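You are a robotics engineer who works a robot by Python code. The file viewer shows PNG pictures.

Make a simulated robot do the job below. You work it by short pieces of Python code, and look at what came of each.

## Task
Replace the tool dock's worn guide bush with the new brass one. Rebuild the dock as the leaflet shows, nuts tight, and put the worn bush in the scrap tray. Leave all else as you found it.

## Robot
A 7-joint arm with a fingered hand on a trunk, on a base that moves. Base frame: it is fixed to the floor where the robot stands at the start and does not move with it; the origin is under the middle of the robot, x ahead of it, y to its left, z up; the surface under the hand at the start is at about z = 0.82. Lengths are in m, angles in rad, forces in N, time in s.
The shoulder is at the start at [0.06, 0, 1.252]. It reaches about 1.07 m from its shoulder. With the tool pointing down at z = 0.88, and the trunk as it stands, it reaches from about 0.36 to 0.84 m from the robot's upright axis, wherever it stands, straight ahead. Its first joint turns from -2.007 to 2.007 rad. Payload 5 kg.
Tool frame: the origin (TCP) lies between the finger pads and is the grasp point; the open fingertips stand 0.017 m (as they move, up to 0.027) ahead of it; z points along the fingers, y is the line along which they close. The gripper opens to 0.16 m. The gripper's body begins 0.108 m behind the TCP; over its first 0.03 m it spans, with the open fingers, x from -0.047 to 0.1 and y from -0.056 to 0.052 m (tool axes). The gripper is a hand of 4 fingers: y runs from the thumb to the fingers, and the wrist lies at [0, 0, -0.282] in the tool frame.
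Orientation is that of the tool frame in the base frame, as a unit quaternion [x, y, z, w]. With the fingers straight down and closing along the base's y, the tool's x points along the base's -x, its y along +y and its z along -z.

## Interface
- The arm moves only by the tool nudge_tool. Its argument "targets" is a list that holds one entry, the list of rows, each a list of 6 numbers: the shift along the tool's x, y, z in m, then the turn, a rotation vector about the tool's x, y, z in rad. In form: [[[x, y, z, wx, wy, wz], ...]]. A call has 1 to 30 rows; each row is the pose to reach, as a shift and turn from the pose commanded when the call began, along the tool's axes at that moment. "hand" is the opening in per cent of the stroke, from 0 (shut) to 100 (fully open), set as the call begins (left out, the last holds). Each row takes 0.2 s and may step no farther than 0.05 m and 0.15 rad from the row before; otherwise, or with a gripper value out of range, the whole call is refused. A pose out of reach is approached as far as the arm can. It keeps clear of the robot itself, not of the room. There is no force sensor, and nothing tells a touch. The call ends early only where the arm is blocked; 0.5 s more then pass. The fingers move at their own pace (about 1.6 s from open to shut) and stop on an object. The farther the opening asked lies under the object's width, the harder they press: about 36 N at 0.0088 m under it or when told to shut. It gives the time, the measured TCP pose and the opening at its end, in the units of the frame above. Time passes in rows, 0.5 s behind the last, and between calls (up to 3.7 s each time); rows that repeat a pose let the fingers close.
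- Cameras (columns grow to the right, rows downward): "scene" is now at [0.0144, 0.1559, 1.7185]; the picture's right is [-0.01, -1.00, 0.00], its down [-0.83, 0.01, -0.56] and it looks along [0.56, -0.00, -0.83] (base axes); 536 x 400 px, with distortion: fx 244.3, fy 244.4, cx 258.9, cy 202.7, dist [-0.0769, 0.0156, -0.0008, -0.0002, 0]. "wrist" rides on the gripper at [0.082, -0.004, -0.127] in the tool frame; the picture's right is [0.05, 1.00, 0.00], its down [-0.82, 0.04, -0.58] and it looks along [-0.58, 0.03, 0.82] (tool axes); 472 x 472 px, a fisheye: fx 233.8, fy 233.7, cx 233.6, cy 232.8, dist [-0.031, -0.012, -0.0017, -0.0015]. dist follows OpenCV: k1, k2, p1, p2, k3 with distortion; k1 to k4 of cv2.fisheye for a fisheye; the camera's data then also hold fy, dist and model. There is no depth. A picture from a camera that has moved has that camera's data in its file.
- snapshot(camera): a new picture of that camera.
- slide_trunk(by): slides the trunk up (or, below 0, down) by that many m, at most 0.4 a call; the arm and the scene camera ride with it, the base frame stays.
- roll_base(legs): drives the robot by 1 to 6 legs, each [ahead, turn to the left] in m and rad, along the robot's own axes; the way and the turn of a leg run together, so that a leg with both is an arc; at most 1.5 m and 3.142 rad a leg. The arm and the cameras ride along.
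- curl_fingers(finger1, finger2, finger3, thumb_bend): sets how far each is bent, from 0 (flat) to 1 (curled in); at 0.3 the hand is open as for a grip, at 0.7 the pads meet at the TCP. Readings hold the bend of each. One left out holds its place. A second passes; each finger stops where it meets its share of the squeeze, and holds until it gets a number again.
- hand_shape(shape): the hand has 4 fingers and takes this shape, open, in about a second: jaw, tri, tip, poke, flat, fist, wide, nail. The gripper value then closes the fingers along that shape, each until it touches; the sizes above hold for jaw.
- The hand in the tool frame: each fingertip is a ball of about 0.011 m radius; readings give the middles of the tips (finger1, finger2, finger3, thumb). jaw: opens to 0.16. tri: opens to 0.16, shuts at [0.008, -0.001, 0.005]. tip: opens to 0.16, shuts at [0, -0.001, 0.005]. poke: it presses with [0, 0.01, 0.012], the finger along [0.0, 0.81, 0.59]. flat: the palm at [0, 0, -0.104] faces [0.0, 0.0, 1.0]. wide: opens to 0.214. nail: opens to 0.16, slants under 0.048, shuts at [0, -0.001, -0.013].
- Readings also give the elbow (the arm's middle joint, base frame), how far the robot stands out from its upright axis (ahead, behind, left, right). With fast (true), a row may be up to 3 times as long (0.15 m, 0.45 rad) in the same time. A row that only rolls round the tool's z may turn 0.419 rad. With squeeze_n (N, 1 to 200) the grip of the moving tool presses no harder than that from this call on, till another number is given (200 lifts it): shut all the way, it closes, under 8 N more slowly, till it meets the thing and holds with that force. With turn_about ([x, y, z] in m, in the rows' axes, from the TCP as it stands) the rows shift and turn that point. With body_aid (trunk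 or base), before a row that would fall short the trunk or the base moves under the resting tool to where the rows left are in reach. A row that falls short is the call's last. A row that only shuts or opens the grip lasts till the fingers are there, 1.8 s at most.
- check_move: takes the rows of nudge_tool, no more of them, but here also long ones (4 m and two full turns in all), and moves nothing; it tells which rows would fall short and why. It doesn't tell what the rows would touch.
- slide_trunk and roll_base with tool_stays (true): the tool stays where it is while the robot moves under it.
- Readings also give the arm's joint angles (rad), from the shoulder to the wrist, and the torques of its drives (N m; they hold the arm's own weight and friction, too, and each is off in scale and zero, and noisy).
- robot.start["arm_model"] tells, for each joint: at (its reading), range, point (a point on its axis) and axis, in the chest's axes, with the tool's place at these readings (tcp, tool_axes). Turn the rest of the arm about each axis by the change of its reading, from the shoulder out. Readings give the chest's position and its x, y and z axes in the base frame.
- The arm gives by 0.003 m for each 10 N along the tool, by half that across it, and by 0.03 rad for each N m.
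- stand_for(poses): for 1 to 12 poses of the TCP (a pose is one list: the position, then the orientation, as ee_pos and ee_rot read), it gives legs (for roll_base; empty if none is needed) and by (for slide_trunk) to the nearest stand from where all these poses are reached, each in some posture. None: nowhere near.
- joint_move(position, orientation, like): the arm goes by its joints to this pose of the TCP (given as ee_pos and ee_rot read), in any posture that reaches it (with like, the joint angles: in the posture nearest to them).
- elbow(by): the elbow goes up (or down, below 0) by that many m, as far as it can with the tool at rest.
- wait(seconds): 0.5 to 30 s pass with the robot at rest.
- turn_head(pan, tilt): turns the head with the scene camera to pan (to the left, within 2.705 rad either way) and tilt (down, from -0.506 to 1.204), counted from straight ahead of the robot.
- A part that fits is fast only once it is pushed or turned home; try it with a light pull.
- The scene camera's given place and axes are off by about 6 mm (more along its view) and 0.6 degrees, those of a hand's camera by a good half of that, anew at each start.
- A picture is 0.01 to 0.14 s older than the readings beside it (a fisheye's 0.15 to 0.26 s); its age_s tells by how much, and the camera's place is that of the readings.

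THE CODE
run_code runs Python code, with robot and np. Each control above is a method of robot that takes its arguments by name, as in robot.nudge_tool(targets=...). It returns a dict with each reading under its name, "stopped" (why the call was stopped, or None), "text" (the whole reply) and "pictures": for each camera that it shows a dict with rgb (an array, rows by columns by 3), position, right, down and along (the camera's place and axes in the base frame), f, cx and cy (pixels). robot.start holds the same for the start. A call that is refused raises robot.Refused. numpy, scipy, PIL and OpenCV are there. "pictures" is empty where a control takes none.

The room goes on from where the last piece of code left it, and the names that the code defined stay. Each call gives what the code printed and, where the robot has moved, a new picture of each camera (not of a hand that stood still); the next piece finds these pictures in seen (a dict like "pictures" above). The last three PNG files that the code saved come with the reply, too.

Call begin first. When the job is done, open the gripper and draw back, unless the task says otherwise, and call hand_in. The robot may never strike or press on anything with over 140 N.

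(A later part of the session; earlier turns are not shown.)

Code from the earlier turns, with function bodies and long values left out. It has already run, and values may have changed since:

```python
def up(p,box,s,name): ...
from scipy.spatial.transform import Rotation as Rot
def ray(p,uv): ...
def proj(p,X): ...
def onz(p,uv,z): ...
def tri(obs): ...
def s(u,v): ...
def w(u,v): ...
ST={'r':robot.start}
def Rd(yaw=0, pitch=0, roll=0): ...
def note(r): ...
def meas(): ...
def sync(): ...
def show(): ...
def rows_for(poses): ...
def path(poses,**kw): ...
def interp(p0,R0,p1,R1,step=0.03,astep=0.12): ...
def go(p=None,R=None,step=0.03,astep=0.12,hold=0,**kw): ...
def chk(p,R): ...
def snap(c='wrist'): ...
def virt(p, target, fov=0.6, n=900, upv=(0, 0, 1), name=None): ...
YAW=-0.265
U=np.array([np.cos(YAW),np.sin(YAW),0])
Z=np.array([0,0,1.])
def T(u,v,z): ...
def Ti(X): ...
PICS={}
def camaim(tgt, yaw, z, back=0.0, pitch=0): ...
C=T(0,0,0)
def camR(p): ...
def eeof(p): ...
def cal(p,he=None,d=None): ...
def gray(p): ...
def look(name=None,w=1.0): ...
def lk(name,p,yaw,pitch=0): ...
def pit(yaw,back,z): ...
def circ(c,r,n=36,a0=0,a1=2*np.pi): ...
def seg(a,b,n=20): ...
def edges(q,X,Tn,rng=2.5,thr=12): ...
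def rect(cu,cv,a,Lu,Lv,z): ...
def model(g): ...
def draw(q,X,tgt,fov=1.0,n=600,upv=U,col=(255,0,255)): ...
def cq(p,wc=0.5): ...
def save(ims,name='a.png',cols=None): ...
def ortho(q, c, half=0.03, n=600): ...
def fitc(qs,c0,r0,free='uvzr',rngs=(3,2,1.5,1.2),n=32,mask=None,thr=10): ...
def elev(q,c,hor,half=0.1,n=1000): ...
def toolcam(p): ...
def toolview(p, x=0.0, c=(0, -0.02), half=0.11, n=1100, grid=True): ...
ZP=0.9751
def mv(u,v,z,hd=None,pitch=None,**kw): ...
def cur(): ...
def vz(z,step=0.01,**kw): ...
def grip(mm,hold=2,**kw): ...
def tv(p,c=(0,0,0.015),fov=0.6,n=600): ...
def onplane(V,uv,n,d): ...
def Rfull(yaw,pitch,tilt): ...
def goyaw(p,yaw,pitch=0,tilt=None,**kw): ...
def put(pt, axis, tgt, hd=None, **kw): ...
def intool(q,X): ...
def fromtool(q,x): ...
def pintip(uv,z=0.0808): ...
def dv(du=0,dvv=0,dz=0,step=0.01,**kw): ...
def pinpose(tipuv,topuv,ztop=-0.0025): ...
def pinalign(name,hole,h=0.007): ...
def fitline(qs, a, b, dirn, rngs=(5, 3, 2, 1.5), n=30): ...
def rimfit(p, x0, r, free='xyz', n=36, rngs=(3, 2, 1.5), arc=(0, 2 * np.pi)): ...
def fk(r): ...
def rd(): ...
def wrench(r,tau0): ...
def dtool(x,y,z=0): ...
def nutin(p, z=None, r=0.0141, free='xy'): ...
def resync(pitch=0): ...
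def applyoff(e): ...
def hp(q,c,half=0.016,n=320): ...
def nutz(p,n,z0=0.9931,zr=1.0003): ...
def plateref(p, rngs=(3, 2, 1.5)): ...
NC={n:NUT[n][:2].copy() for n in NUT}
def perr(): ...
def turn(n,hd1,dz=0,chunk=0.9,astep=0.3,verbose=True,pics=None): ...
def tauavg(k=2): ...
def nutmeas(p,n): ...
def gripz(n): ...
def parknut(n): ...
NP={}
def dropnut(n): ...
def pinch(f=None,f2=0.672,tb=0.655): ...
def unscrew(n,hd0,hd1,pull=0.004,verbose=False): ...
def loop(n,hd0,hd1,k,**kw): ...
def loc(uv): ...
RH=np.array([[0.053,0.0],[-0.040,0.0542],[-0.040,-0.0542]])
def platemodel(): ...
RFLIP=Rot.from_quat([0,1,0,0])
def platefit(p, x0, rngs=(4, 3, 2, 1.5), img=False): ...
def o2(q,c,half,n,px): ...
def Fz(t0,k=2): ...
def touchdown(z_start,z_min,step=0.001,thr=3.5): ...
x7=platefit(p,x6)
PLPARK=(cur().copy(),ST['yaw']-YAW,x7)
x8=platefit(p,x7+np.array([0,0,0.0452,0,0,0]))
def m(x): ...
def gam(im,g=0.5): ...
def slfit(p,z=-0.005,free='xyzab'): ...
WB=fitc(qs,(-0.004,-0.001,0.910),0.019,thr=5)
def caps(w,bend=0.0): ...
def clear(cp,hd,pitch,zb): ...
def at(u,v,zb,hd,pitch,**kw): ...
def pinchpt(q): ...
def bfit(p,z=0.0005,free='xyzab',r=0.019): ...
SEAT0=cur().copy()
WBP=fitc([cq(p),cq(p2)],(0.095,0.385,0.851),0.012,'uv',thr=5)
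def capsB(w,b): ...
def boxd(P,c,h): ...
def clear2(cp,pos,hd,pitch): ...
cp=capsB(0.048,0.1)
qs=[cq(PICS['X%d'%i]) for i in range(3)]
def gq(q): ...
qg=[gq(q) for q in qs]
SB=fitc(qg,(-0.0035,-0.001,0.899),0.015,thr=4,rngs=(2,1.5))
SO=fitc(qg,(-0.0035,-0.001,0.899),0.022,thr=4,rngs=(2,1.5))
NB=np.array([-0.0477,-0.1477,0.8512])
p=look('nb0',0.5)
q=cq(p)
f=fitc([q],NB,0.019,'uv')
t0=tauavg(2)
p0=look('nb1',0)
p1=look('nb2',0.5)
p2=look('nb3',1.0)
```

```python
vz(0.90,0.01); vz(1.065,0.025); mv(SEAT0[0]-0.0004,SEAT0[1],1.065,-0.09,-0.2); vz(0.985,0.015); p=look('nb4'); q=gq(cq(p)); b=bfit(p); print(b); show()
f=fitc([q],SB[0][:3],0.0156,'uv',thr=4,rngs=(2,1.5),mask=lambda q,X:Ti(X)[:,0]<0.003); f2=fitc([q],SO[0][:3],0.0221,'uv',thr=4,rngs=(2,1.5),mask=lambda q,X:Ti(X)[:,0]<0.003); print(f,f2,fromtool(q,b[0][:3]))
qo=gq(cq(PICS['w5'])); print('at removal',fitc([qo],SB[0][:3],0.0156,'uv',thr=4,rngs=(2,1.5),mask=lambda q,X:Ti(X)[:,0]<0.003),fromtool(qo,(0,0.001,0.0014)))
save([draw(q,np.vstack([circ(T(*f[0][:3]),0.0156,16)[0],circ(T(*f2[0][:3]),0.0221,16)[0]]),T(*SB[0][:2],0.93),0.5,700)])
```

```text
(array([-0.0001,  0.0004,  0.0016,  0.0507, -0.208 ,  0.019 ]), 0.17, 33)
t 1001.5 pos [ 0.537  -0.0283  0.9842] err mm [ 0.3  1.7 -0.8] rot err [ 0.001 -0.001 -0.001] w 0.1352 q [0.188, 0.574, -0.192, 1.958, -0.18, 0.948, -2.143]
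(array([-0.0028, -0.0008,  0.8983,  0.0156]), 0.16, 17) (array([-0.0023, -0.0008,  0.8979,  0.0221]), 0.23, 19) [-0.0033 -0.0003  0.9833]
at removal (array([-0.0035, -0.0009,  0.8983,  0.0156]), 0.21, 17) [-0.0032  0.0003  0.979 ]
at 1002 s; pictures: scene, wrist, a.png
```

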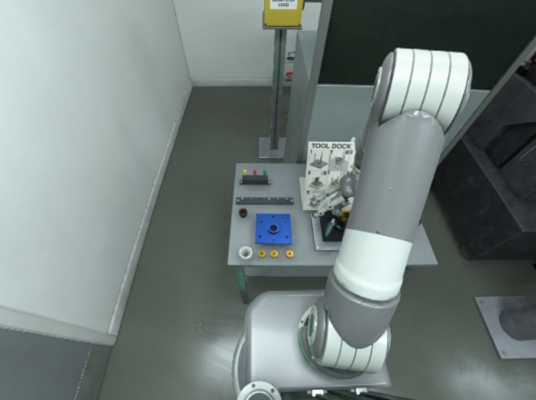

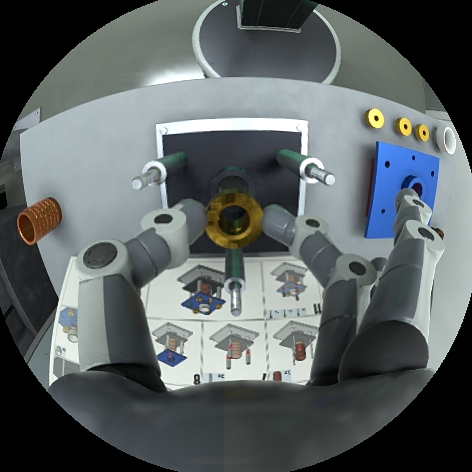

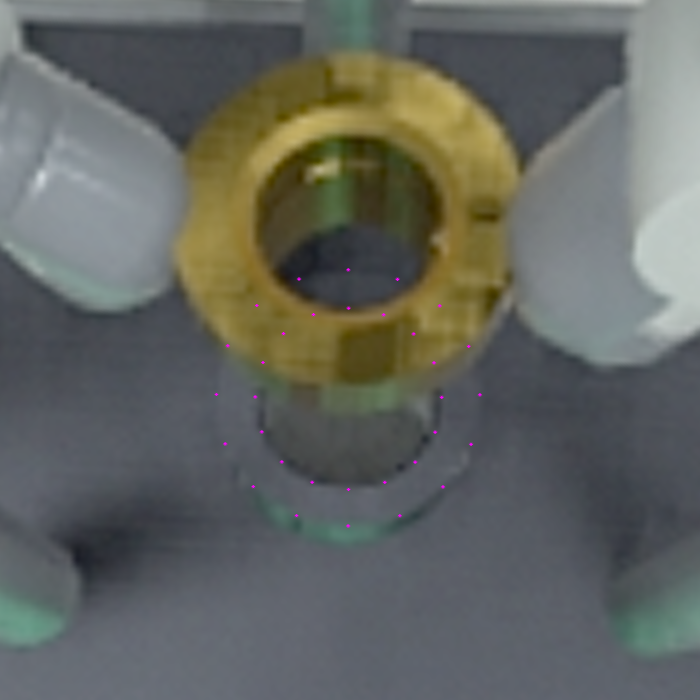

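```python
dv(0.0004,0); vz(0.945,0.008); vz(0.935,0.004); t0=tauavg(2); ps=[look(None,0)]
for z in (0.931,0.928,0.925,0.921,0.917,0.914,0.9125,0.9115,0.9105):
    vz(z,0.002); F=Fz(t0); print(z,F,perr())
    if F[2]>4: break
p=look('nb5',0); print(bfit(p)); save([tv(x,(0,0,0.01),0.7,600)['rgb'] for x in (ps[0],p)]+[tv(PICS['w2'],(0,0,0.01),0.7,600)['rgb']])
```

```text
0.931 [ 1.   0.1 -0.6] [0.  1.2 0.2]
0.928 [0.9 0.2 0.2] [ 0.7  1.  -0.3]
0.925 [ 0.5  0.8 -0.6] [ 0.2 -0.3 -1.1]
0.921 [ 0.3  0.8 -0.9] [-0.1  0.7 -0.6]
0.917 [ 1.   0.2 -1.5] [-0.1 -0.6 -0.3]
0.914 [ 1.1  0.6 -2.1] [-0.4  0.8  0.1]
0.9125 [ 1.   1.3 -1.3] [ 1.   0.8 -0.7]
0.9115 [1.1 0.3 0.7] [-0.1  1.7 -0.5]
0.9105 [0.3 0.1 0.3] [ 0.1  1.7 -1.4]
(array([ 0.0001,  0.0004,  0.0012,  0.0122, -0.2219,  0.019 ]), 0.09, 32)
at 1020 s; pictures: scene, wrist, a.png
```

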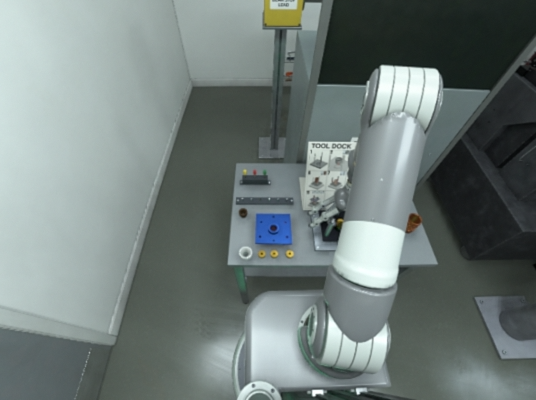

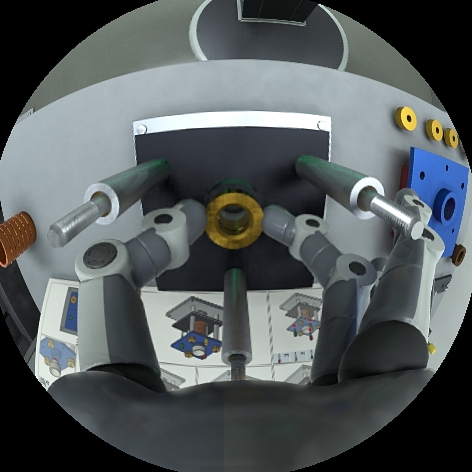

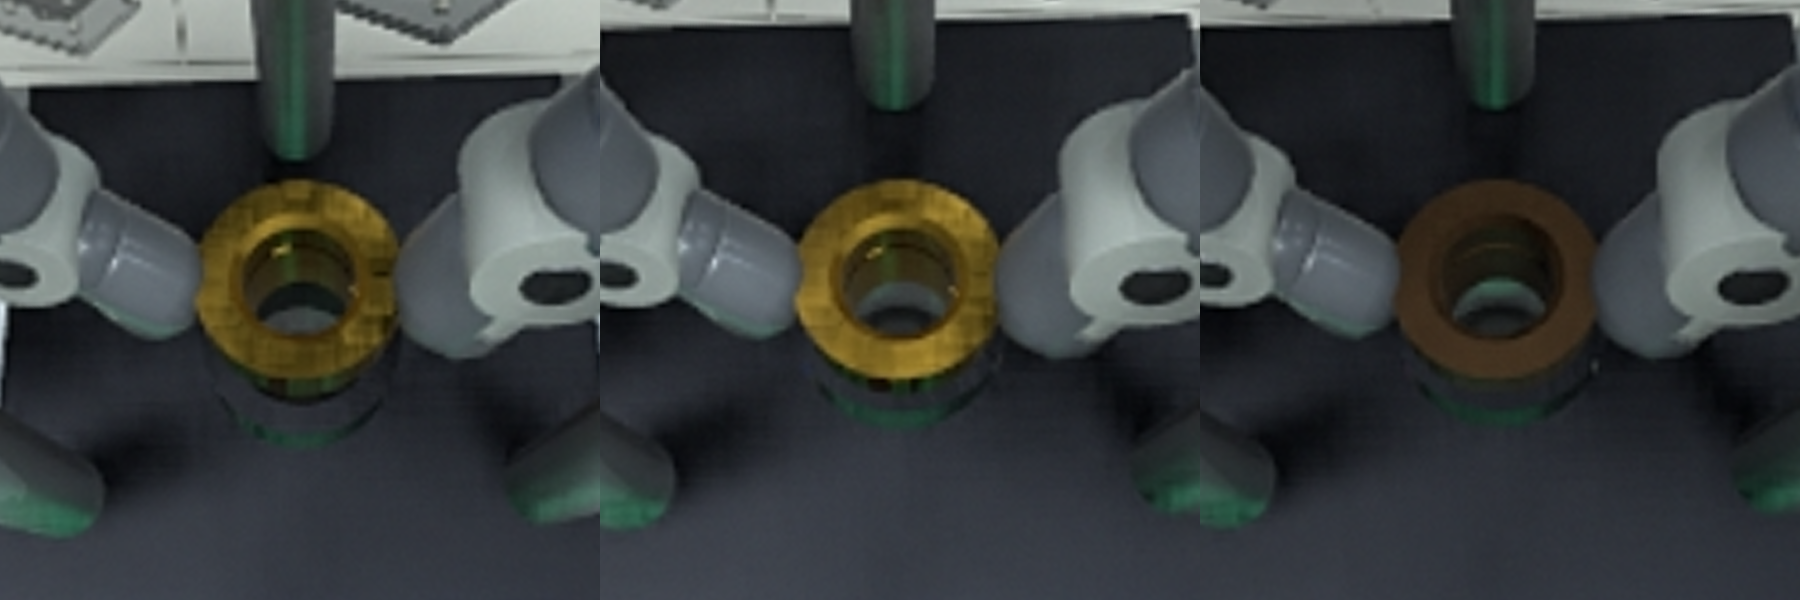

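```python
for z in (0.9095,0.9085):
    vz(z,0.002); F=Fz(t0); print(z,F,perr())
    if F[2]>3: break
vz(0.911); grip(48,2); p=look('nb6',0.5); print(bfit(p))
vz(0.93,0.005); vz(1.05,0.015)
for i,hd in enumerate([0,-1.57]):
    lk('Y%d'%i,camaim(C,YAW+hd,1.03,0.10),YAW+hd,0)
print(fitc([cq(PICS['Y%d'%i]) for i in range(2)],WB[0][:3],0.019),fitc([cq(PICS['W%d'%i]) for i in range(2)],WB[0][:3],0.019,thr=5))
save([gam(virt(cq(PICS[k]),T(-0.004,0,0.90),0.3,450,upv=U)['rgb'],0.7) for k in ['Y0','W0','Y1','W1']])
```

```text
0.9095 [ 0.4 -0.2  2.8] [ 0.3  0.8 -1.6]
0.9085 [-0.7  0.5  4.5] [ 0.4  0.8 -2.4]
(array([ 0.0004,  0.0003,  0.0009,  0.0166, -0.2039,  0.019 ]), 0.11, 36)
(array([-0.0035, -0.001 ,  0.9103,  0.0191]), 0.18, 64) (array([-0.0034, -0.0006,  0.9124,  0.0189]), 0.13, 64)
at 1035 s; pictures: scene, wrist, a.png
```

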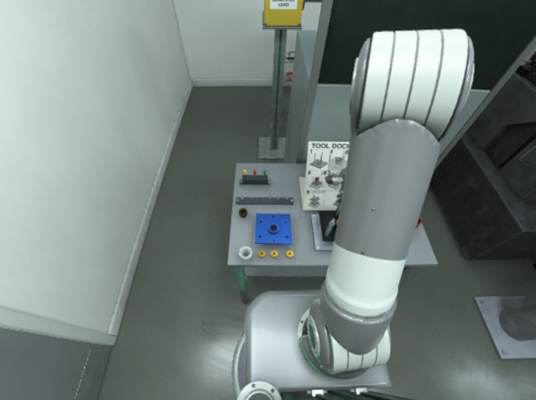

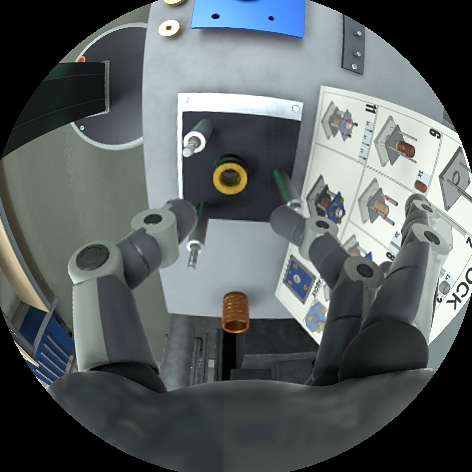

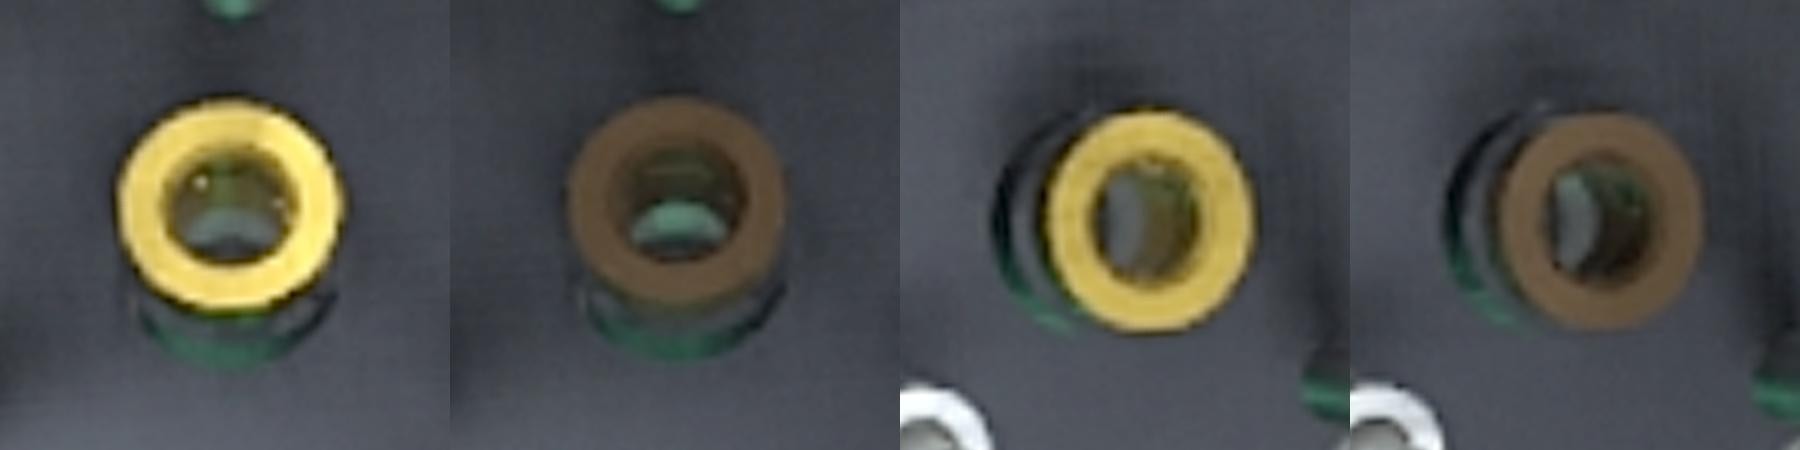

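```python
vz(1.06); grip(68); mv(0.019,-0.3199,1.04,0); vz(0.93,0.025); p=look('sm0'); q=cq(p); f=fitc([q],(0.019,-0.32,0.897),0.0232,'uv'); d=f[0][:2]-fromtool(q,(0,0,0.033))[:2]; print(f,d)
dv(*d); vz(0.8915,0.008); p0=look('sm1',0.5)
def slpose(p):
    a=rimfit(p,(0,0,-0.0055),0.0274,'xy',rngs=(2,1.5,1.2),arc=(0.9,2*np.pi-0.9)); b=rimfit(p,(0,0,0.0705),0.0272,'xy',rngs=(3,2,1.5),arc=(-1.1,1.1),n=24); c=rimfit(p,(0,0,0.0705),0.0232,'xy',rngs=(3,2,1.5),arc=(np.pi-0.5,np.pi+0.5),n=16)
    print('top',a[0][:2],a[1:],'bottom near',b[0][:2],b[1:],'bottom far',c[0][:2],c[1:]); return np.r_[a[0][:2],b[0][:2],c[0][:2]]
s0=slpose(p0)
grip(0,2,squeeze_n=10); note(robot.curl_fingers(finger1=0,finger3=0)); dv(dz=0.02,step=0.004); p1=look('sm2',0.5); s1=slpose(p1); rd()
vz(1.095,0.025); mv(-0.0036,-0.0009,1.095,0); p2=look('sm3'); s2=slpose(p2)
save([tv(x,(0,0,0.04),0.6,600)['rgb'] for x in (p0,p1,p2)])
```

```text
(array([ 0.0191, -0.3198,  0.897 ,  0.0232]), 0.23, 30) [ 0.0004 -0.0001]
top [ 0.0006 -0.0002] (0.29, 34) bottom near [-0.0011  0.0007] (0.34, 22) bottom far [-0.0009 -0.0003] (0.17, 16)
top [ 0.0008 -0.0002] (0.31, 35) bottom near [-0.0007 -0.0009] (0.12, 24) bottom far [-0.0006 -0.0012] (0.12, 16)
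  t 1049.2 w 0.1424 bend [0.1, 0.58, 0.09, 0.57] tips [[0.0298, 0.1161, -0.0068], [0.0008, 0.0357, 0.0061], [-0.0308, 0.116, -0.0079], [-0.0008, -0.0375, 0.0038]] tau [0.14, -32.01, -2.02, -11.02, 0.04, 0.28, 0.02]
top [ 0.0012 -0.0008] (0.25, 30) bottom near [-0.0006 -0.0015] (0.24, 19) bottom far [-0.0004 -0.0018] (0.21, 16)
at 1055 s; pictures: scene, wrist, a.png
```

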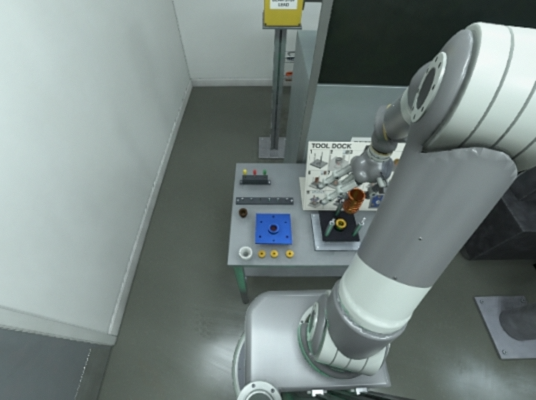

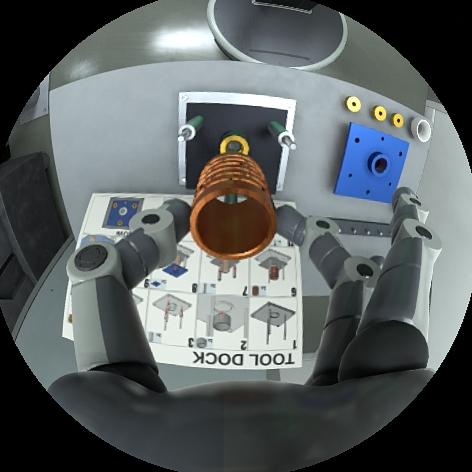

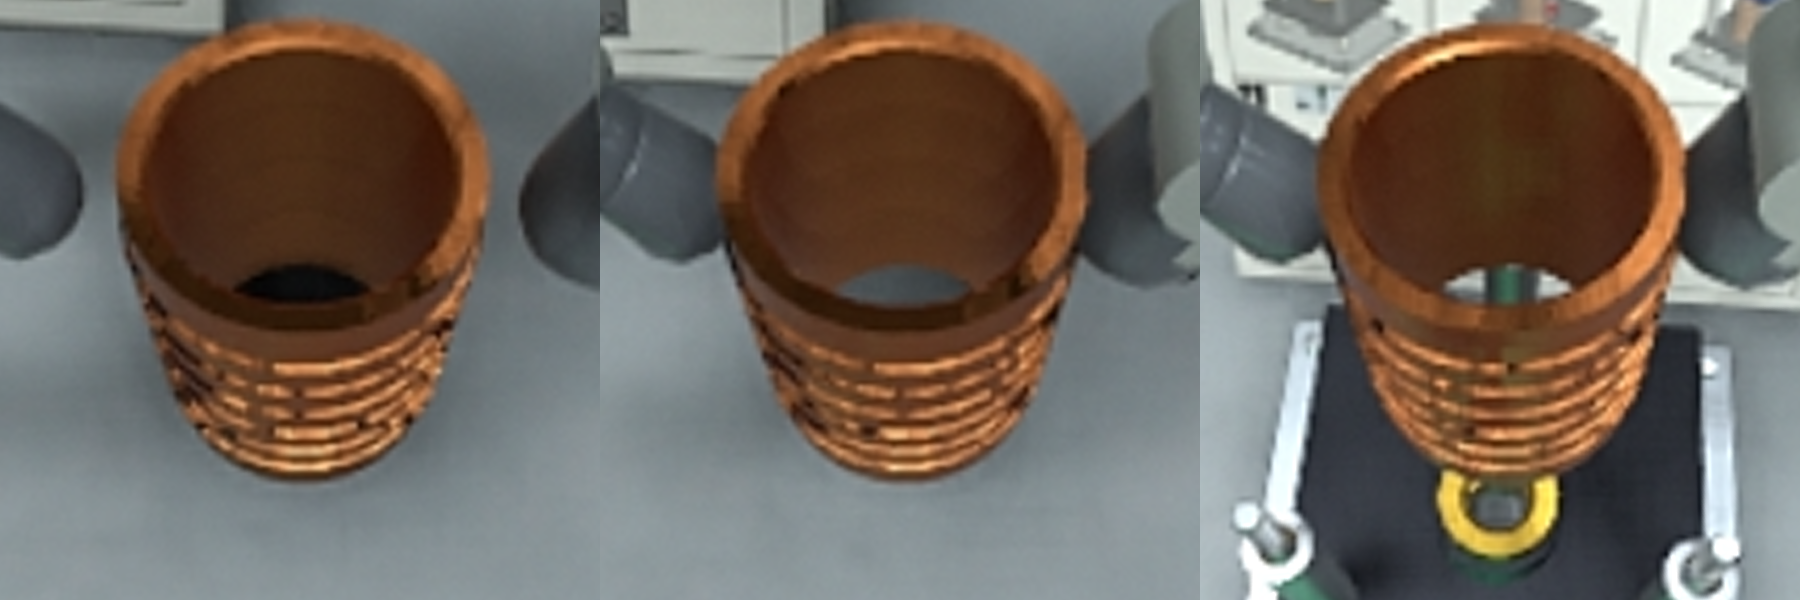

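```python
q=cq(p2); print('bush seen',fitc([q],(-0.0035,-0.001,0.911),0.019,'uv',mask=lambda q,X:Ti(X)[:,0]<0.0))
bot=np.array([0.0005,-0.0016,0.069]); ax=np.array([0,-0.012,1])
put(bot,ax,(-0.0036,-0.0009,0.99),step=0.015); p=look('sm4'); q=cq(p); print('bush seen',fitc([q],(-0.0035,-0.001,0.911),0.019,'uv',mask=lambda q,X:Ti(X)[:,0]<-0.005),fromtool(q,bot)); slpose(p)
put(bot,ax,(-0.0036,-0.0009,0.918),step=0.012); pa=look('sm5'); slpose(pa); t0=tauavg(2); z0=cur()[2]-0.918
for z in (0.908,0.901,0.897,0.894,0.889,0.885,0.883,0.882,0.881,0.880):
    vz(z+z0,0.003); F=Fz(t0); print(z,F,perr())
    if F[2]>3.5: break
p=look('sm6',0); slpose(p); print(cur()); save([tv(x,(0,0,0.04),0.6,600)['rgb'] for x in (pa,p,PICS['sl2'])])
```

```text
bush seen (array([-0.0032, -0.0004,  0.911 ,  0.019 ]), 0.06, 17)
bush seen (array([-0.003 , -0.0005,  0.911 ,  0.019 ]), 0.08, 15) [-0.0034 -0.0009  0.9899]
top [ 0.0011 -0.0009] (0.24, 28) bottom near [-0.0006 -0.0012] (0.44, 21) bottom far [ 0.0001 -0.0022] (0.08, 16)
top [ 0.001  -0.0009] (0.14, 29) bottom near [-0.0004 -0.0014] (0.23, 18) bottom far [ 0.0002 -0.0022] (0.11, 16)
0.908 [ 0.3 -0.   0.9] [0.3 0.4 0.8]
0.901 [0.2 0.3 0.2] [ 0.5 -0.1 -0.9]
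0.897 [0.2 0.6 1.2] [-1.   0.1  0.7]
0.894 [0.6 0.3 0.7] [ 1.1  1.6 -1.4]
0.889 [1.3 0.3 0.1] [-0.2  0.8 -0.9]
0.885 [0.3 0.6 1.9] [ 0.3 -0.8 -1.5]
0.883 [0.5 1.3 6.8] [ 0.4 -0.9 -2.9]
top [ 0.0005 -0.0006] (0.29, 30) bottom near [-0.0033  0.0004] (0.31, 23) bottom far [-0.0009  0.0024] (0.15, 11)
[-0.0031 -0.0001  0.952 ]
at 1073 s; pictures: scene, wrist, a.png
```

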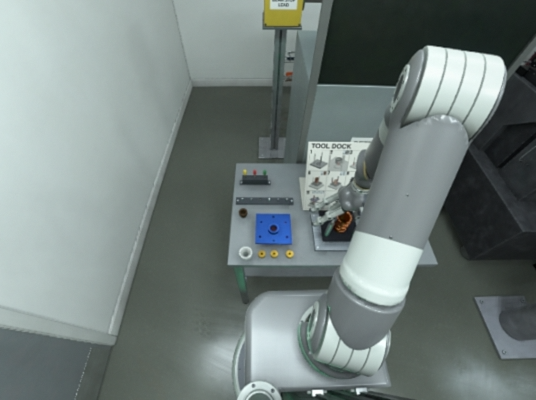

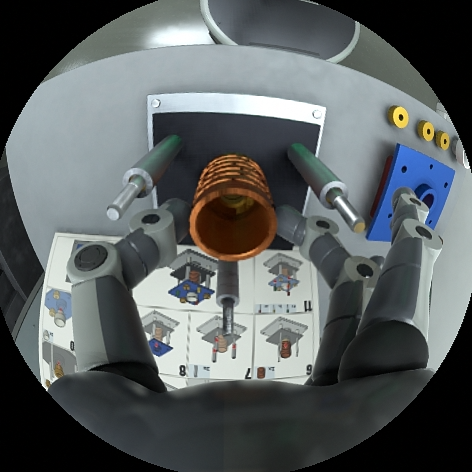

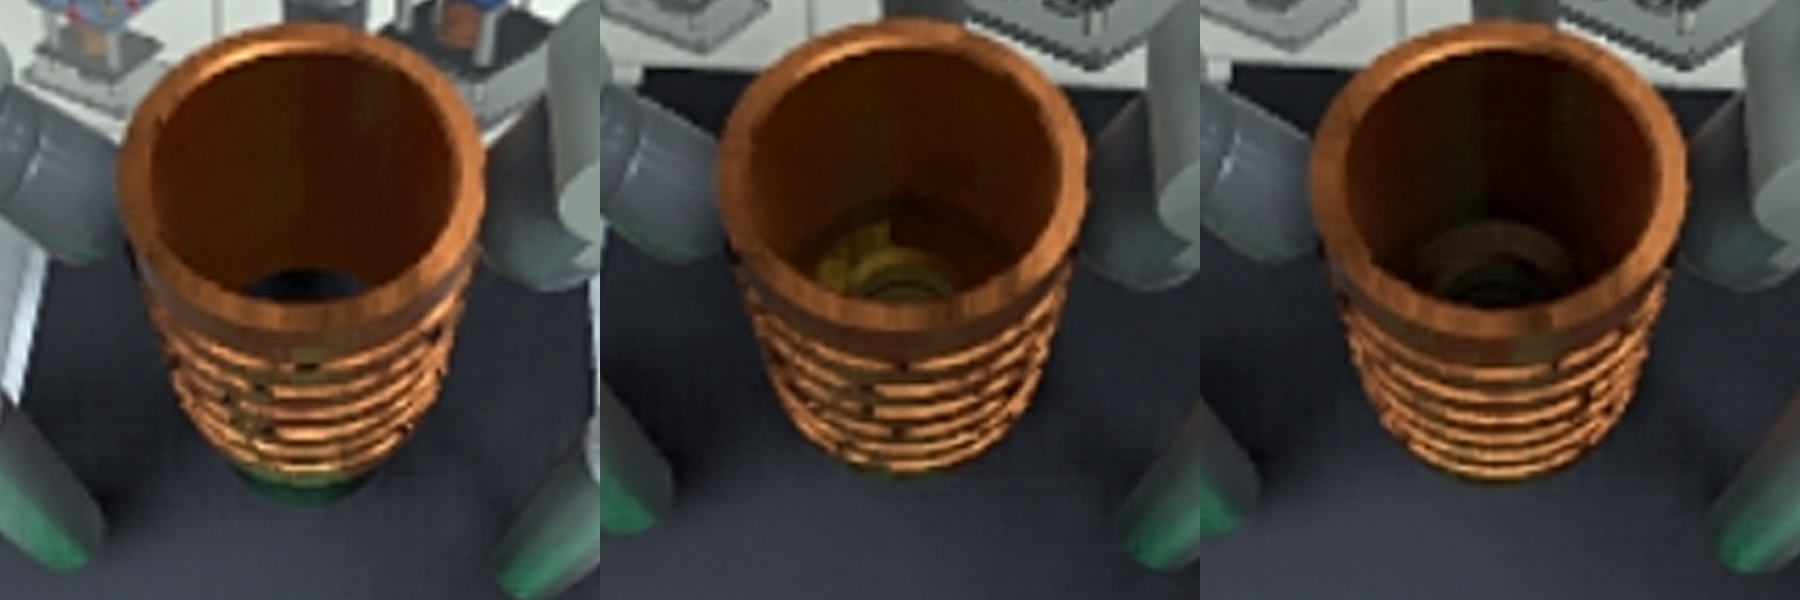

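```python
dv(dz=0.0015); grip(68,2); dv(dz=0.02,step=0.005); vz(1.04,0.015,tilt=[0,0,0])
for i,hd in enumerate([-1.57,0]):
    lk('Z%d'%i,camaim(C,YAW+hd,1.035,0.08),YAW+hd,0)
qs=[cq(PICS['Z%d'%i]) for i in range(2)]
print(fitc(qs,(-0.0035,-0.001,0.958),0.0232,rngs=(1.5,1.2)),fitc([cq(PICS[k]) for k in ('R0','R1')],(-0.0035,-0.001,0.958),0.0232,rngs=(1.5,1.2)))
save([virt(cq(PICS[k]),T(0,0,0.95),0.9,450,upv=U)['rgb'] for k in ['Z1','R0','Z0','R1']])
vz(1.07); note(robot.hand_shape(shape='jaw')); go(hand=100)
mv(*PLPARK[0][:2],1.05,PLPARK[1]); vz(0.90,0.025); p=look('P9'); x9=platefit(p,x8); print(x8)
```

```text
(array([-0.0015, -0.0009,  0.955 ,  0.0236]), 0.19, 64) (array([-0.0034, -0.0017,  0.9577,  0.0231]), 0.13, 64)
plate in tool [-0.0014 -0.0005  0.042  -0.0028  0.0004  0.0013] 0.19 203
[-0.0007 -0.0008  0.0418  0.0019  0.0006  0.0029]
at 1093 s; pictures: scene, wrist, a.png
```

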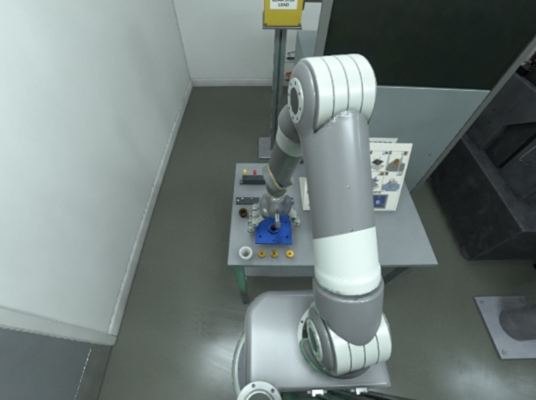

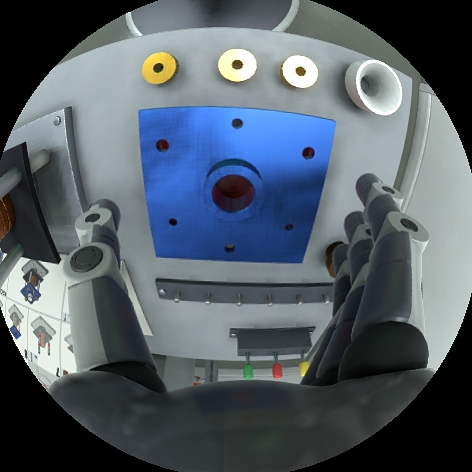

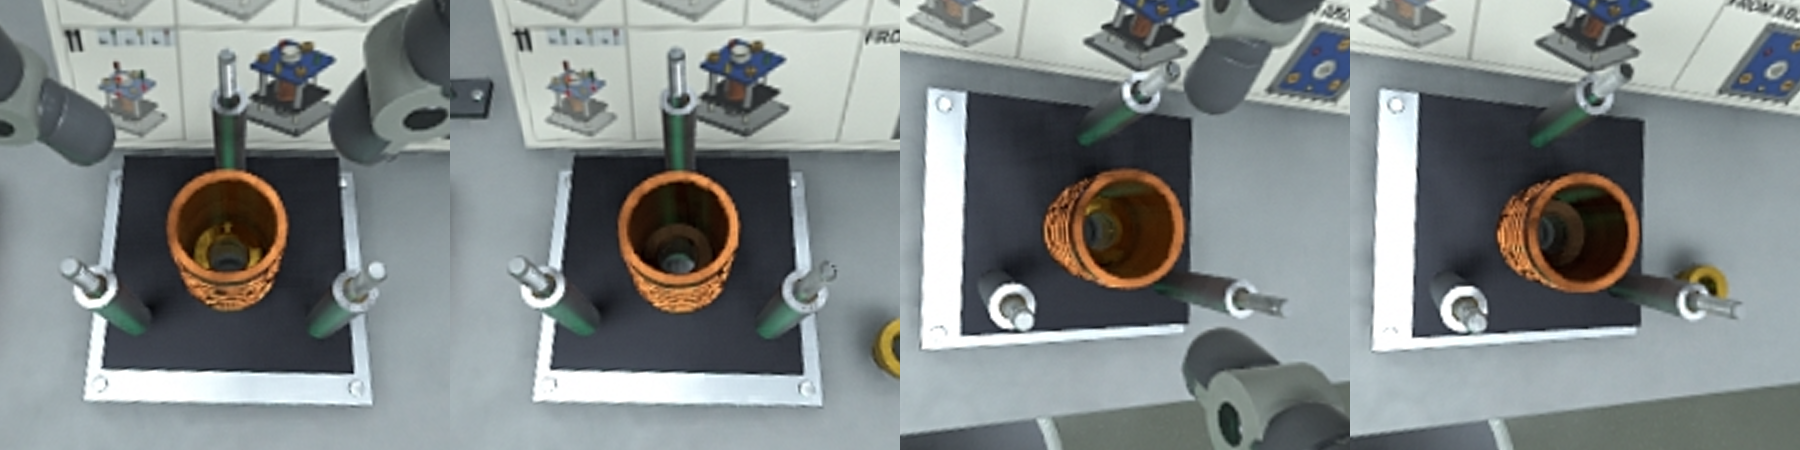

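```python
dv(0.0008,0); vz(0.856,0.009); p=look('P10',0.5); x10=platefit(p,x7+np.array([0,0,0.0012,0,0,0]))
grip(0,3,squeeze_n=20); rd(); dv(dz=0.012,step=0.003); p=look('P11',0.5); x11=platefit(p,x10); assert abs(x11[2]-x10[2])<0.002
vz(1.05,0.025)
RODS=np.array([[0.0579,-0.0016],[-0.0340,0.0541],[-0.0360,-0.0538]])
def plateto(x,z,off=(0,0),dyaw=0,**kw):
    Rp=Rot.from_rotvec(x[3:])*RFLIP   # plate in tool
    Rw=Rot.from_euler('z',YAW-0.0185+dyaw); Rt=Rw*Rp.inv()
    c=RODS.mean(0)+off; po=T(*c,z)-Rw.apply(np.r_[RH.mean(0),0])
    h=-Rt.apply([1,0,0]); y=np.arctan2(h[1],h[0]); tilt=(Rd(y).inv()*Rt).as_rotvec()
    return goyaw(po-Rt.apply(x[:3]),y,0,tilt,**kw)
plateto(x11,1.05); p=look('P12'); x12=platefit(p,x11)
plateto(x12,1.014,step=0.01); p=look('P13'); x13,im=platefit(p,x12,img=True); q=cq(p); show()
Rp=Rot.from_rotvec(x13[3:])*RFLIP
print([fromtool(q,x13[:3]+Rp.apply(np.r_[h,0])) for h in RH])
save([draw(q,circ(T(*r,1.001),0.003,12)[0],T(*r,1.01),0.22,500,upv=U) for r in RODS],'b.png'); save(im)
```

```text
plate in tool [-0.0006 -0.0002 -0.0017 -0.0025  0.0011  0.0023] 0.18 200
  t 1097.1 w 0.1388 bend [0.36, 0.36, 0.36, 0.35] tips [[0.0302, 0.0785, 0.0068], [0.0002, 0.0791, 0.0069], [-0.0304, 0.0792, 0.0063], [0.0, -0.0825, 0.0037]] tau [0.39, -23.01, -1.21, -4.51, -0.01, 0.18, -0.05]
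plate in tool [-0.0005 -0.0011 -0.0019 -0.0053  0.0031 -0.0001] 0.22 193
plate in tool [-0.0006 -0.0013 -0.0017 -0.0073 -0.0043 -0.001 ] 0.26 195
plate in tool [-0.0006 -0.0011 -0.0017 -0.0035 -0.0049 -0.0003] 0.25 193
t 1106.3 pos [ 0.5447 -0.0314  1.0116] err mm [ 0.3 -0.9 -0.7] rot err [-0.004 -0.005 -0.002] w 0.1386 q [0.281, 0.417, -0.098, 2.107, -0.133, 0.714, -2.147]
[array([ 0.0583, -0.0017,  1.0141]), array([-0.0336,  0.0543,  1.0131]), array([-0.0358, -0.0541,  1.0139])]
at 1106 s; pictures: scene, wrist, b.png, a.png
```

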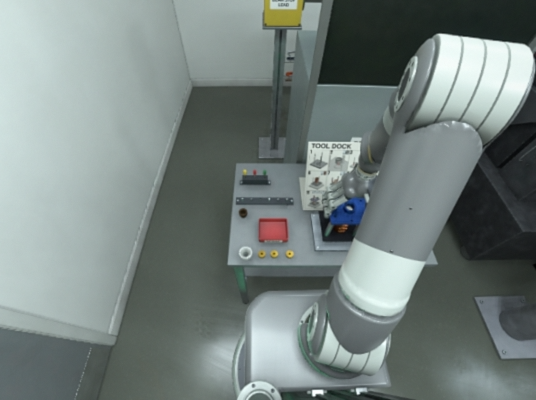

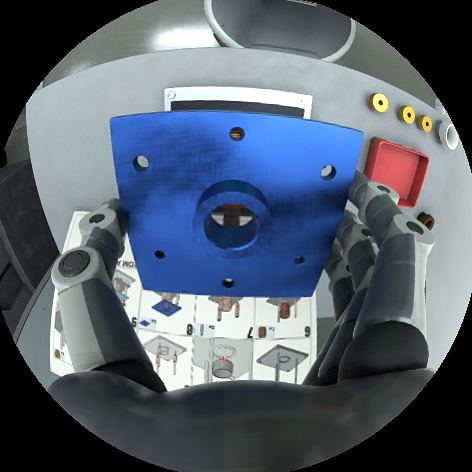

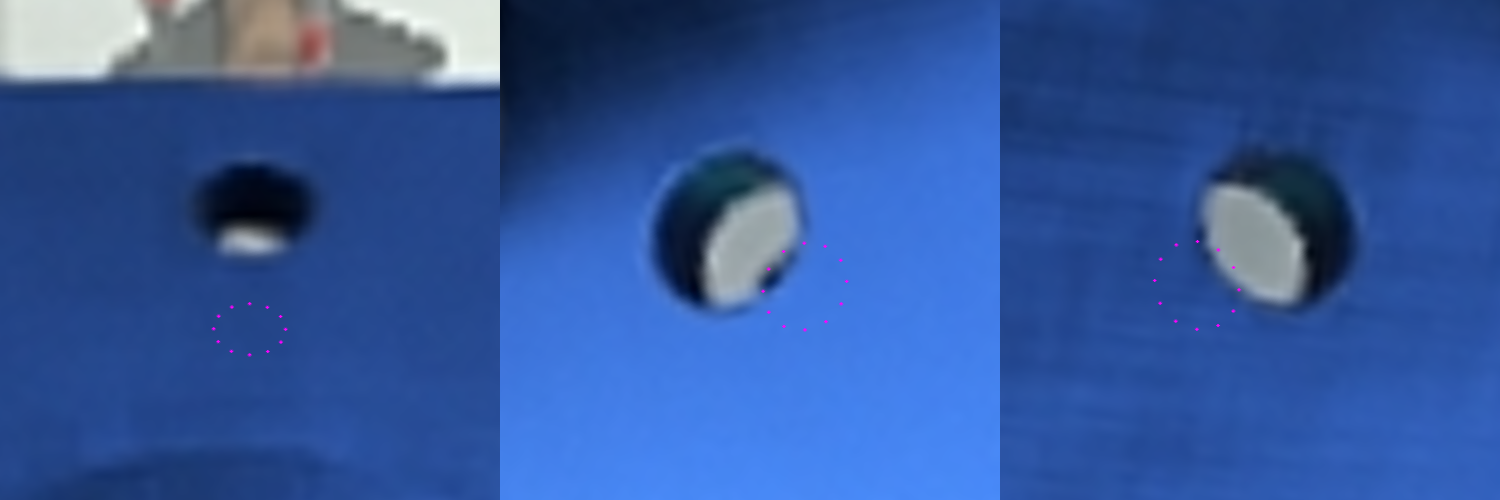

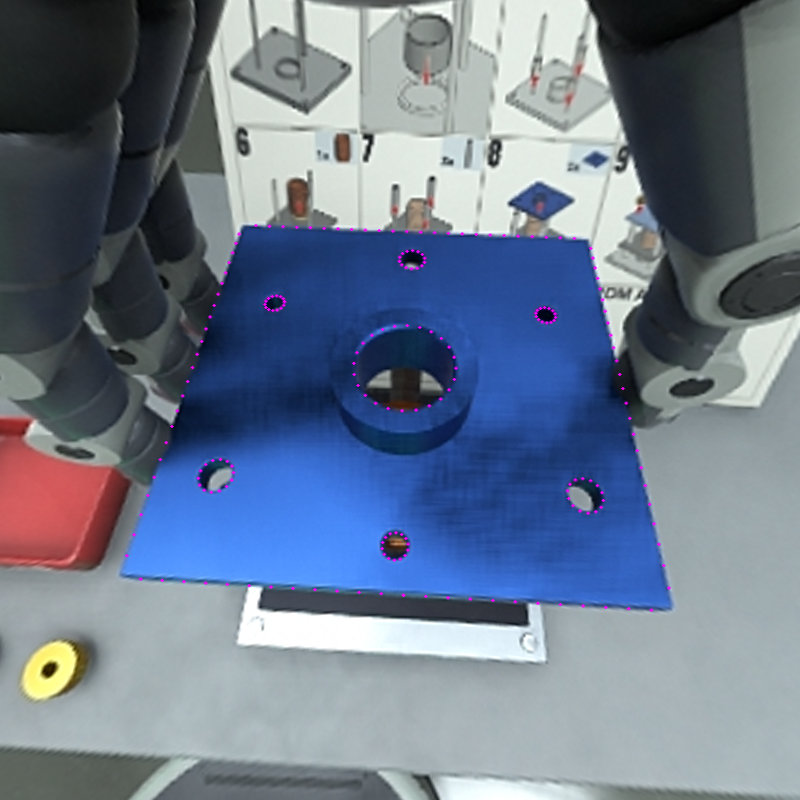

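```python
z0=cur()[2]-1.014; vz(1.011+z0); t0=tauavg(2); ims=[]
for z in (1.008,1.0055,1.003,1.0):
    vz(z+z0,0.002); F=Fz(t0); print(z,F,perr())
    if z in (1.008,1.0) or F[2]>4: q=cq(look(None,0)); ims+=[draw(q,circ(T(*r,1.001),0.003,12)[0],T(*r,1.003),0.2,400,upv=U) for r in RODS]
    if F[2]>4: break
save(ims,cols=3)
```

```text
1.008 [ 0.1  0.3 -0.8] [ 0.8  0.2 -0.6]
1.0055 [0.1 0.6 0.7] [-0.8 -0.7 -0.3]
1.003 [ 0.8  0.2 -1. ] [ 0.1  0.8 -0.2]
1.0 [-0.9  0.2 -0. ] [-0.6  0.7  0.3]
at 1115 s; pictures: scene, wrist, a.png
```

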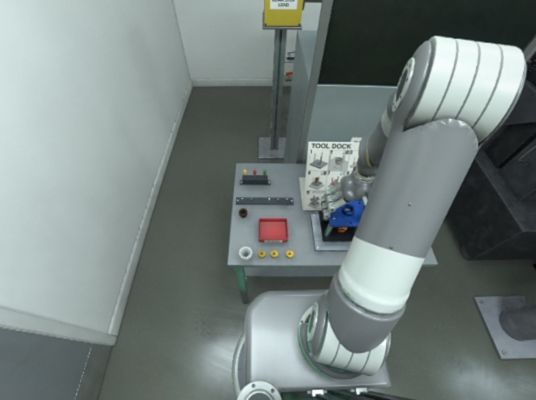

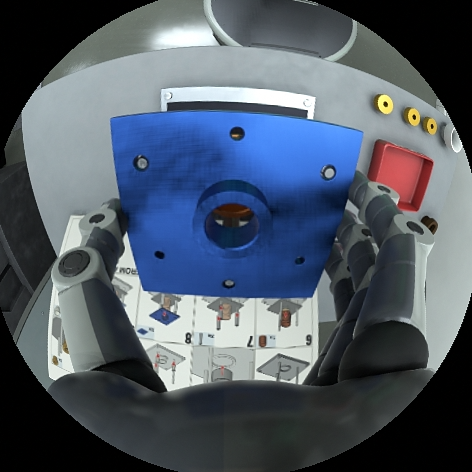

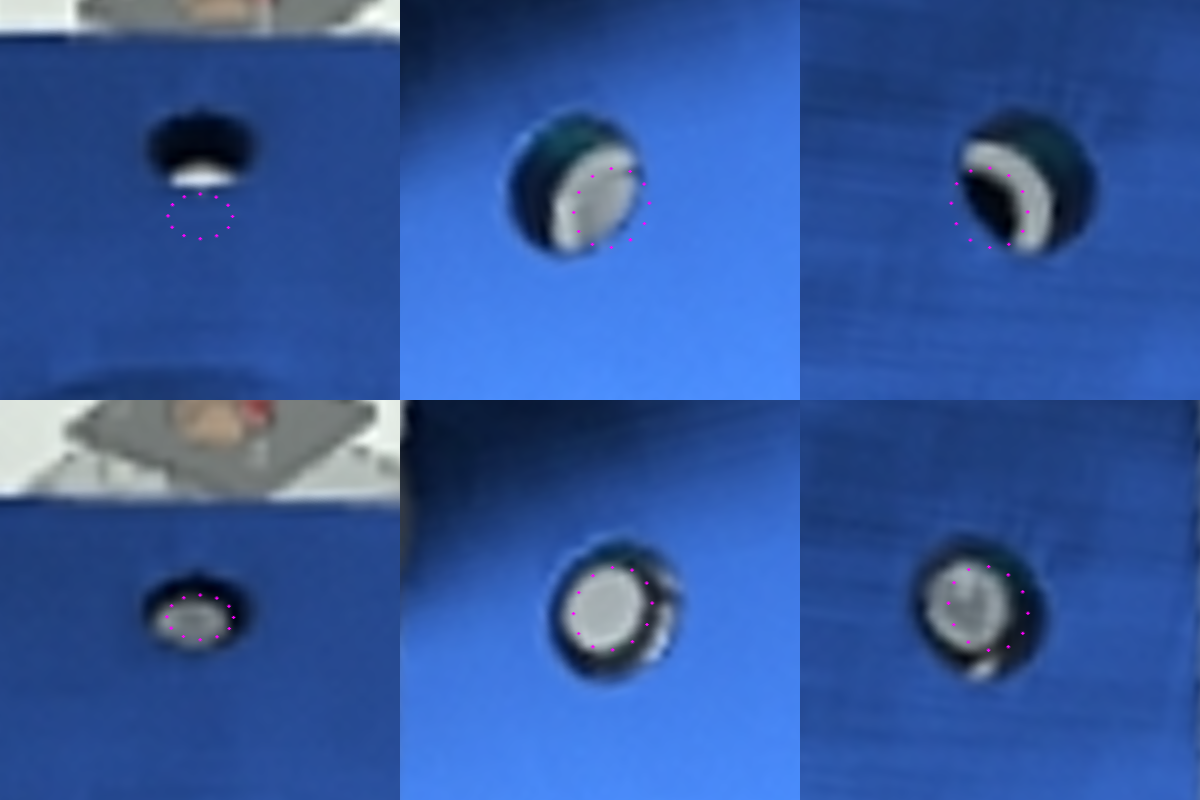

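```python
dv(0,0.0005)
for z in (0.992,0.984,0.978,0.976,0.975,0.974,0.973,0.972):
    vz(z+z0,0.003); F=Fz(t0); print(z,F,perr())
    if F[2]>5: break
assert z<0.977
dv(dz=0.001); grip(160,2); p=look('P14',0.5); x14=platefit(p,x13); q=cq(p); print('plate at',fromtool(q,x14[:3]),(q['Rt']*Rot.from_rotvec(x14[3:])*RFLIP*Rot.from_euler('z',-YAW)).as_rotvec())
dv(dz=0.02,step=0.007); vz(1.05,0.015,tilt=[0,0,0]); p=look('P15',0.5)
save([virt(cq(PICS[k]),T(0,0,0.975),1.0,700,upv=U)['rgb'] for k in ['P15','Q4']])
```

```text
0.992 [ 1.   0.4 -0.4] [ 0.1 -0.1 -0.2]
0.984 [ 0.7  0.4 -0.4] [ 0.3 -0.4 -0.1]
0.978 [ 1.   0.8 -0.1] [-0.1 -0.5 -0. ]
0.976 [ 0.7  1.3 -0. ] [ 1.4 -0.6 -0.3]
0.975 [ 0.8  0.7 -0.8] [ 0.9 -0.  -0.8]
0.974 [0.9 0.9 2.3] [ 0.8  0.1 -1.5]
0.973 [0.7 1.2 3.3] [ 0.8 -0.  -2.4]
0.972 [1.1 1.1 5.3] [-0.1 -1.1 -2.4]
plate in tool [-0.0004 -0.0008 -0.0034 -0.0135 -0.0004 -0.0003] 0.23 185
plate at [0.0049 0.0003 0.9753] [ 0.0012 -0.0027 -0.0194]
at 1134 s; pictures: scene, wrist, a.png
```

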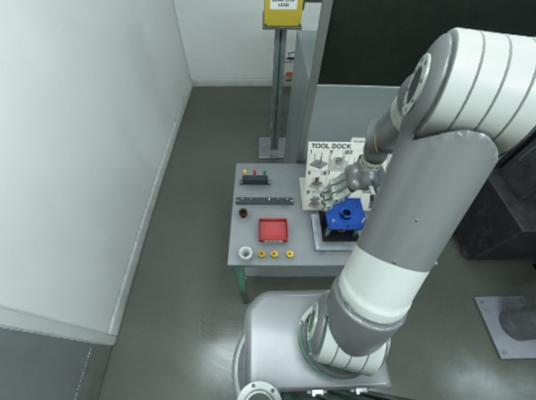

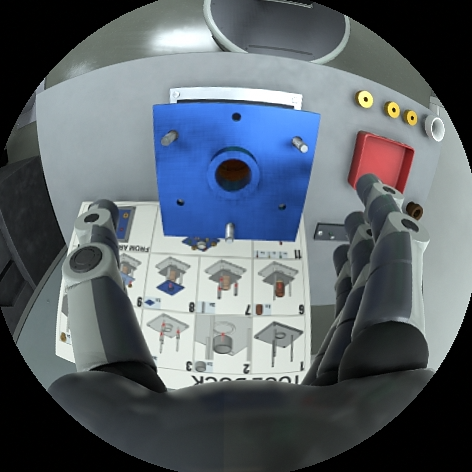

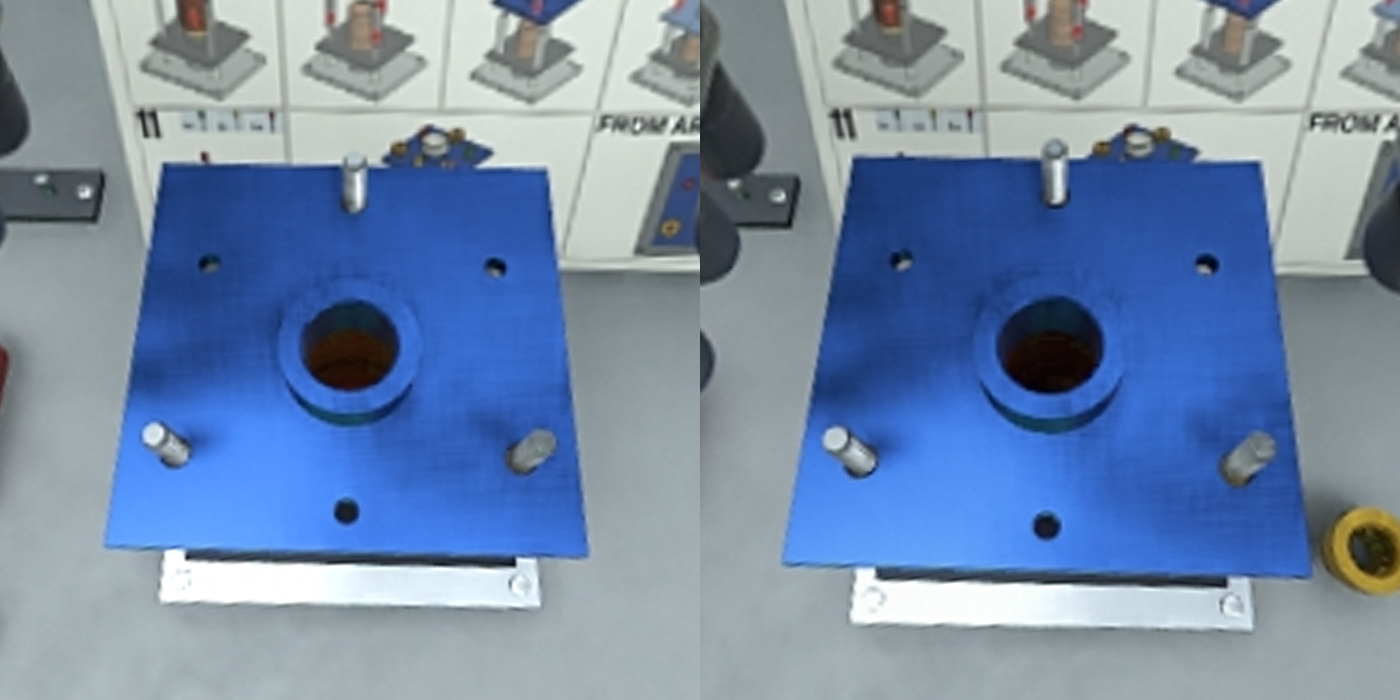

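```python
def nfit(p,z=0.001): return rimfit(p,(0,0,z),0.0141,'xyzab',rngs=(3,2,1.5,1.2))
def picknut(n):
    vz(1.06,0.03); mv(*NP[n][:2],1.05,-4.71,astep=0.25,tilt=[0,0,0]); vz(0.865,0.03); p=look(None,0.7); q=cq(p)
    f=fitc([q],NP[n],0.0141,'uv'); d=f[0][:2]-fromtool(q,(0,0,0.0265))[:2]; print(f,d); assert np.abs(d).max()<0.003
    dv(*d); vz(0.8395,0.006); p0=look(None,0.5); print(nfit(p0))
    grip(0,2,squeeze_n=10); print('w',ST['r']['width']); note(robot.curl_fingers(finger1=0,finger3=0)); dv(dz=0.016,step=0.004); p1=look(None,0.5); print(nfit(p1)); vz(1.05,0.03); return p0,p1
def nutaxis(p):
    f=nfit(p); x=f[0]; a=Rot.from_rotvec([x[3],x[4],0]).apply([0,0,1.]); print('in hand',f); return x[:3],a
def overrod(n,hd):
    mv(*NC[n],1.05,hd,astep=0.14); p=look(None,0.7); top,a=nutaxis(p)
    put(top+a*0.018,a,np.r_[NC[n],1.012],step=0.01); p=look(None,0.7); top,a=nutaxis(p); q=cq(p)
    f=fitc([q],np.r_[NC[n],ZP],0.0051,'uv',rngs=(2,1.5),mask=lambda q,X:((X-T(*NC[n],ZP))@q['Rt'].apply([1,0,0]))>-0.002)
    print('hole',f,'nut foot',fromtool(q,top+a*0.018),'axis',q['Rt'].apply(a)); rd()
    return p,q,top,a
note(robot.hand_shape(shape='tip')); grip(38)
p0,p1=picknut('FL'); p,q,top,a=overrod('FL',-0.25)
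save([tv(x,(0,0,0.01),0.5,500)['rgb'] for x in (p0,p1)]+[draw(q,np.vstack([circ(T(*NC['FL'],1.001),0.003,12)[0],circ(T(*NC['FL'],ZP),0.004,12)[0]]),T(*NC['FL'],1.01),0.5,500,upv=Z)])
```

```text
Traceback (most recent call last):
  File "code86", line 4, in picknut
    vz(1.06,0.03); mv(*NP[n][:2],1.05,-4.71,astep=0.25,tilt=[0,0,0]); vz(0.865,0.03); p=look(None,0.7); q=cq(p)
                   ~~^^^^^^^^^^^^^^^^^^^^^^^^^^^^^^^^^^^^^^^^^^^^^^^
  File "code20", line 9, in mv
    return goyaw(T(u,v,z),ST['yaw'] if hd is None else YAW+hd,ST['pitch'] if pitch is None else pitch,**kw)
  File "code24", line 13, in goyaw
    r=path([(a,Rfull(b,c,d)) for a,b,c,d in ch],**kw); kw.pop('hand',None)
  File "code3", line 26, in path
    r=robot.nudge_tool(targets=[rows_for(ch)],**kw); note(r)
Refused: row 1 steps farther than a row can; nothing moved
at 1138 s; pictures: scene, wrist
```

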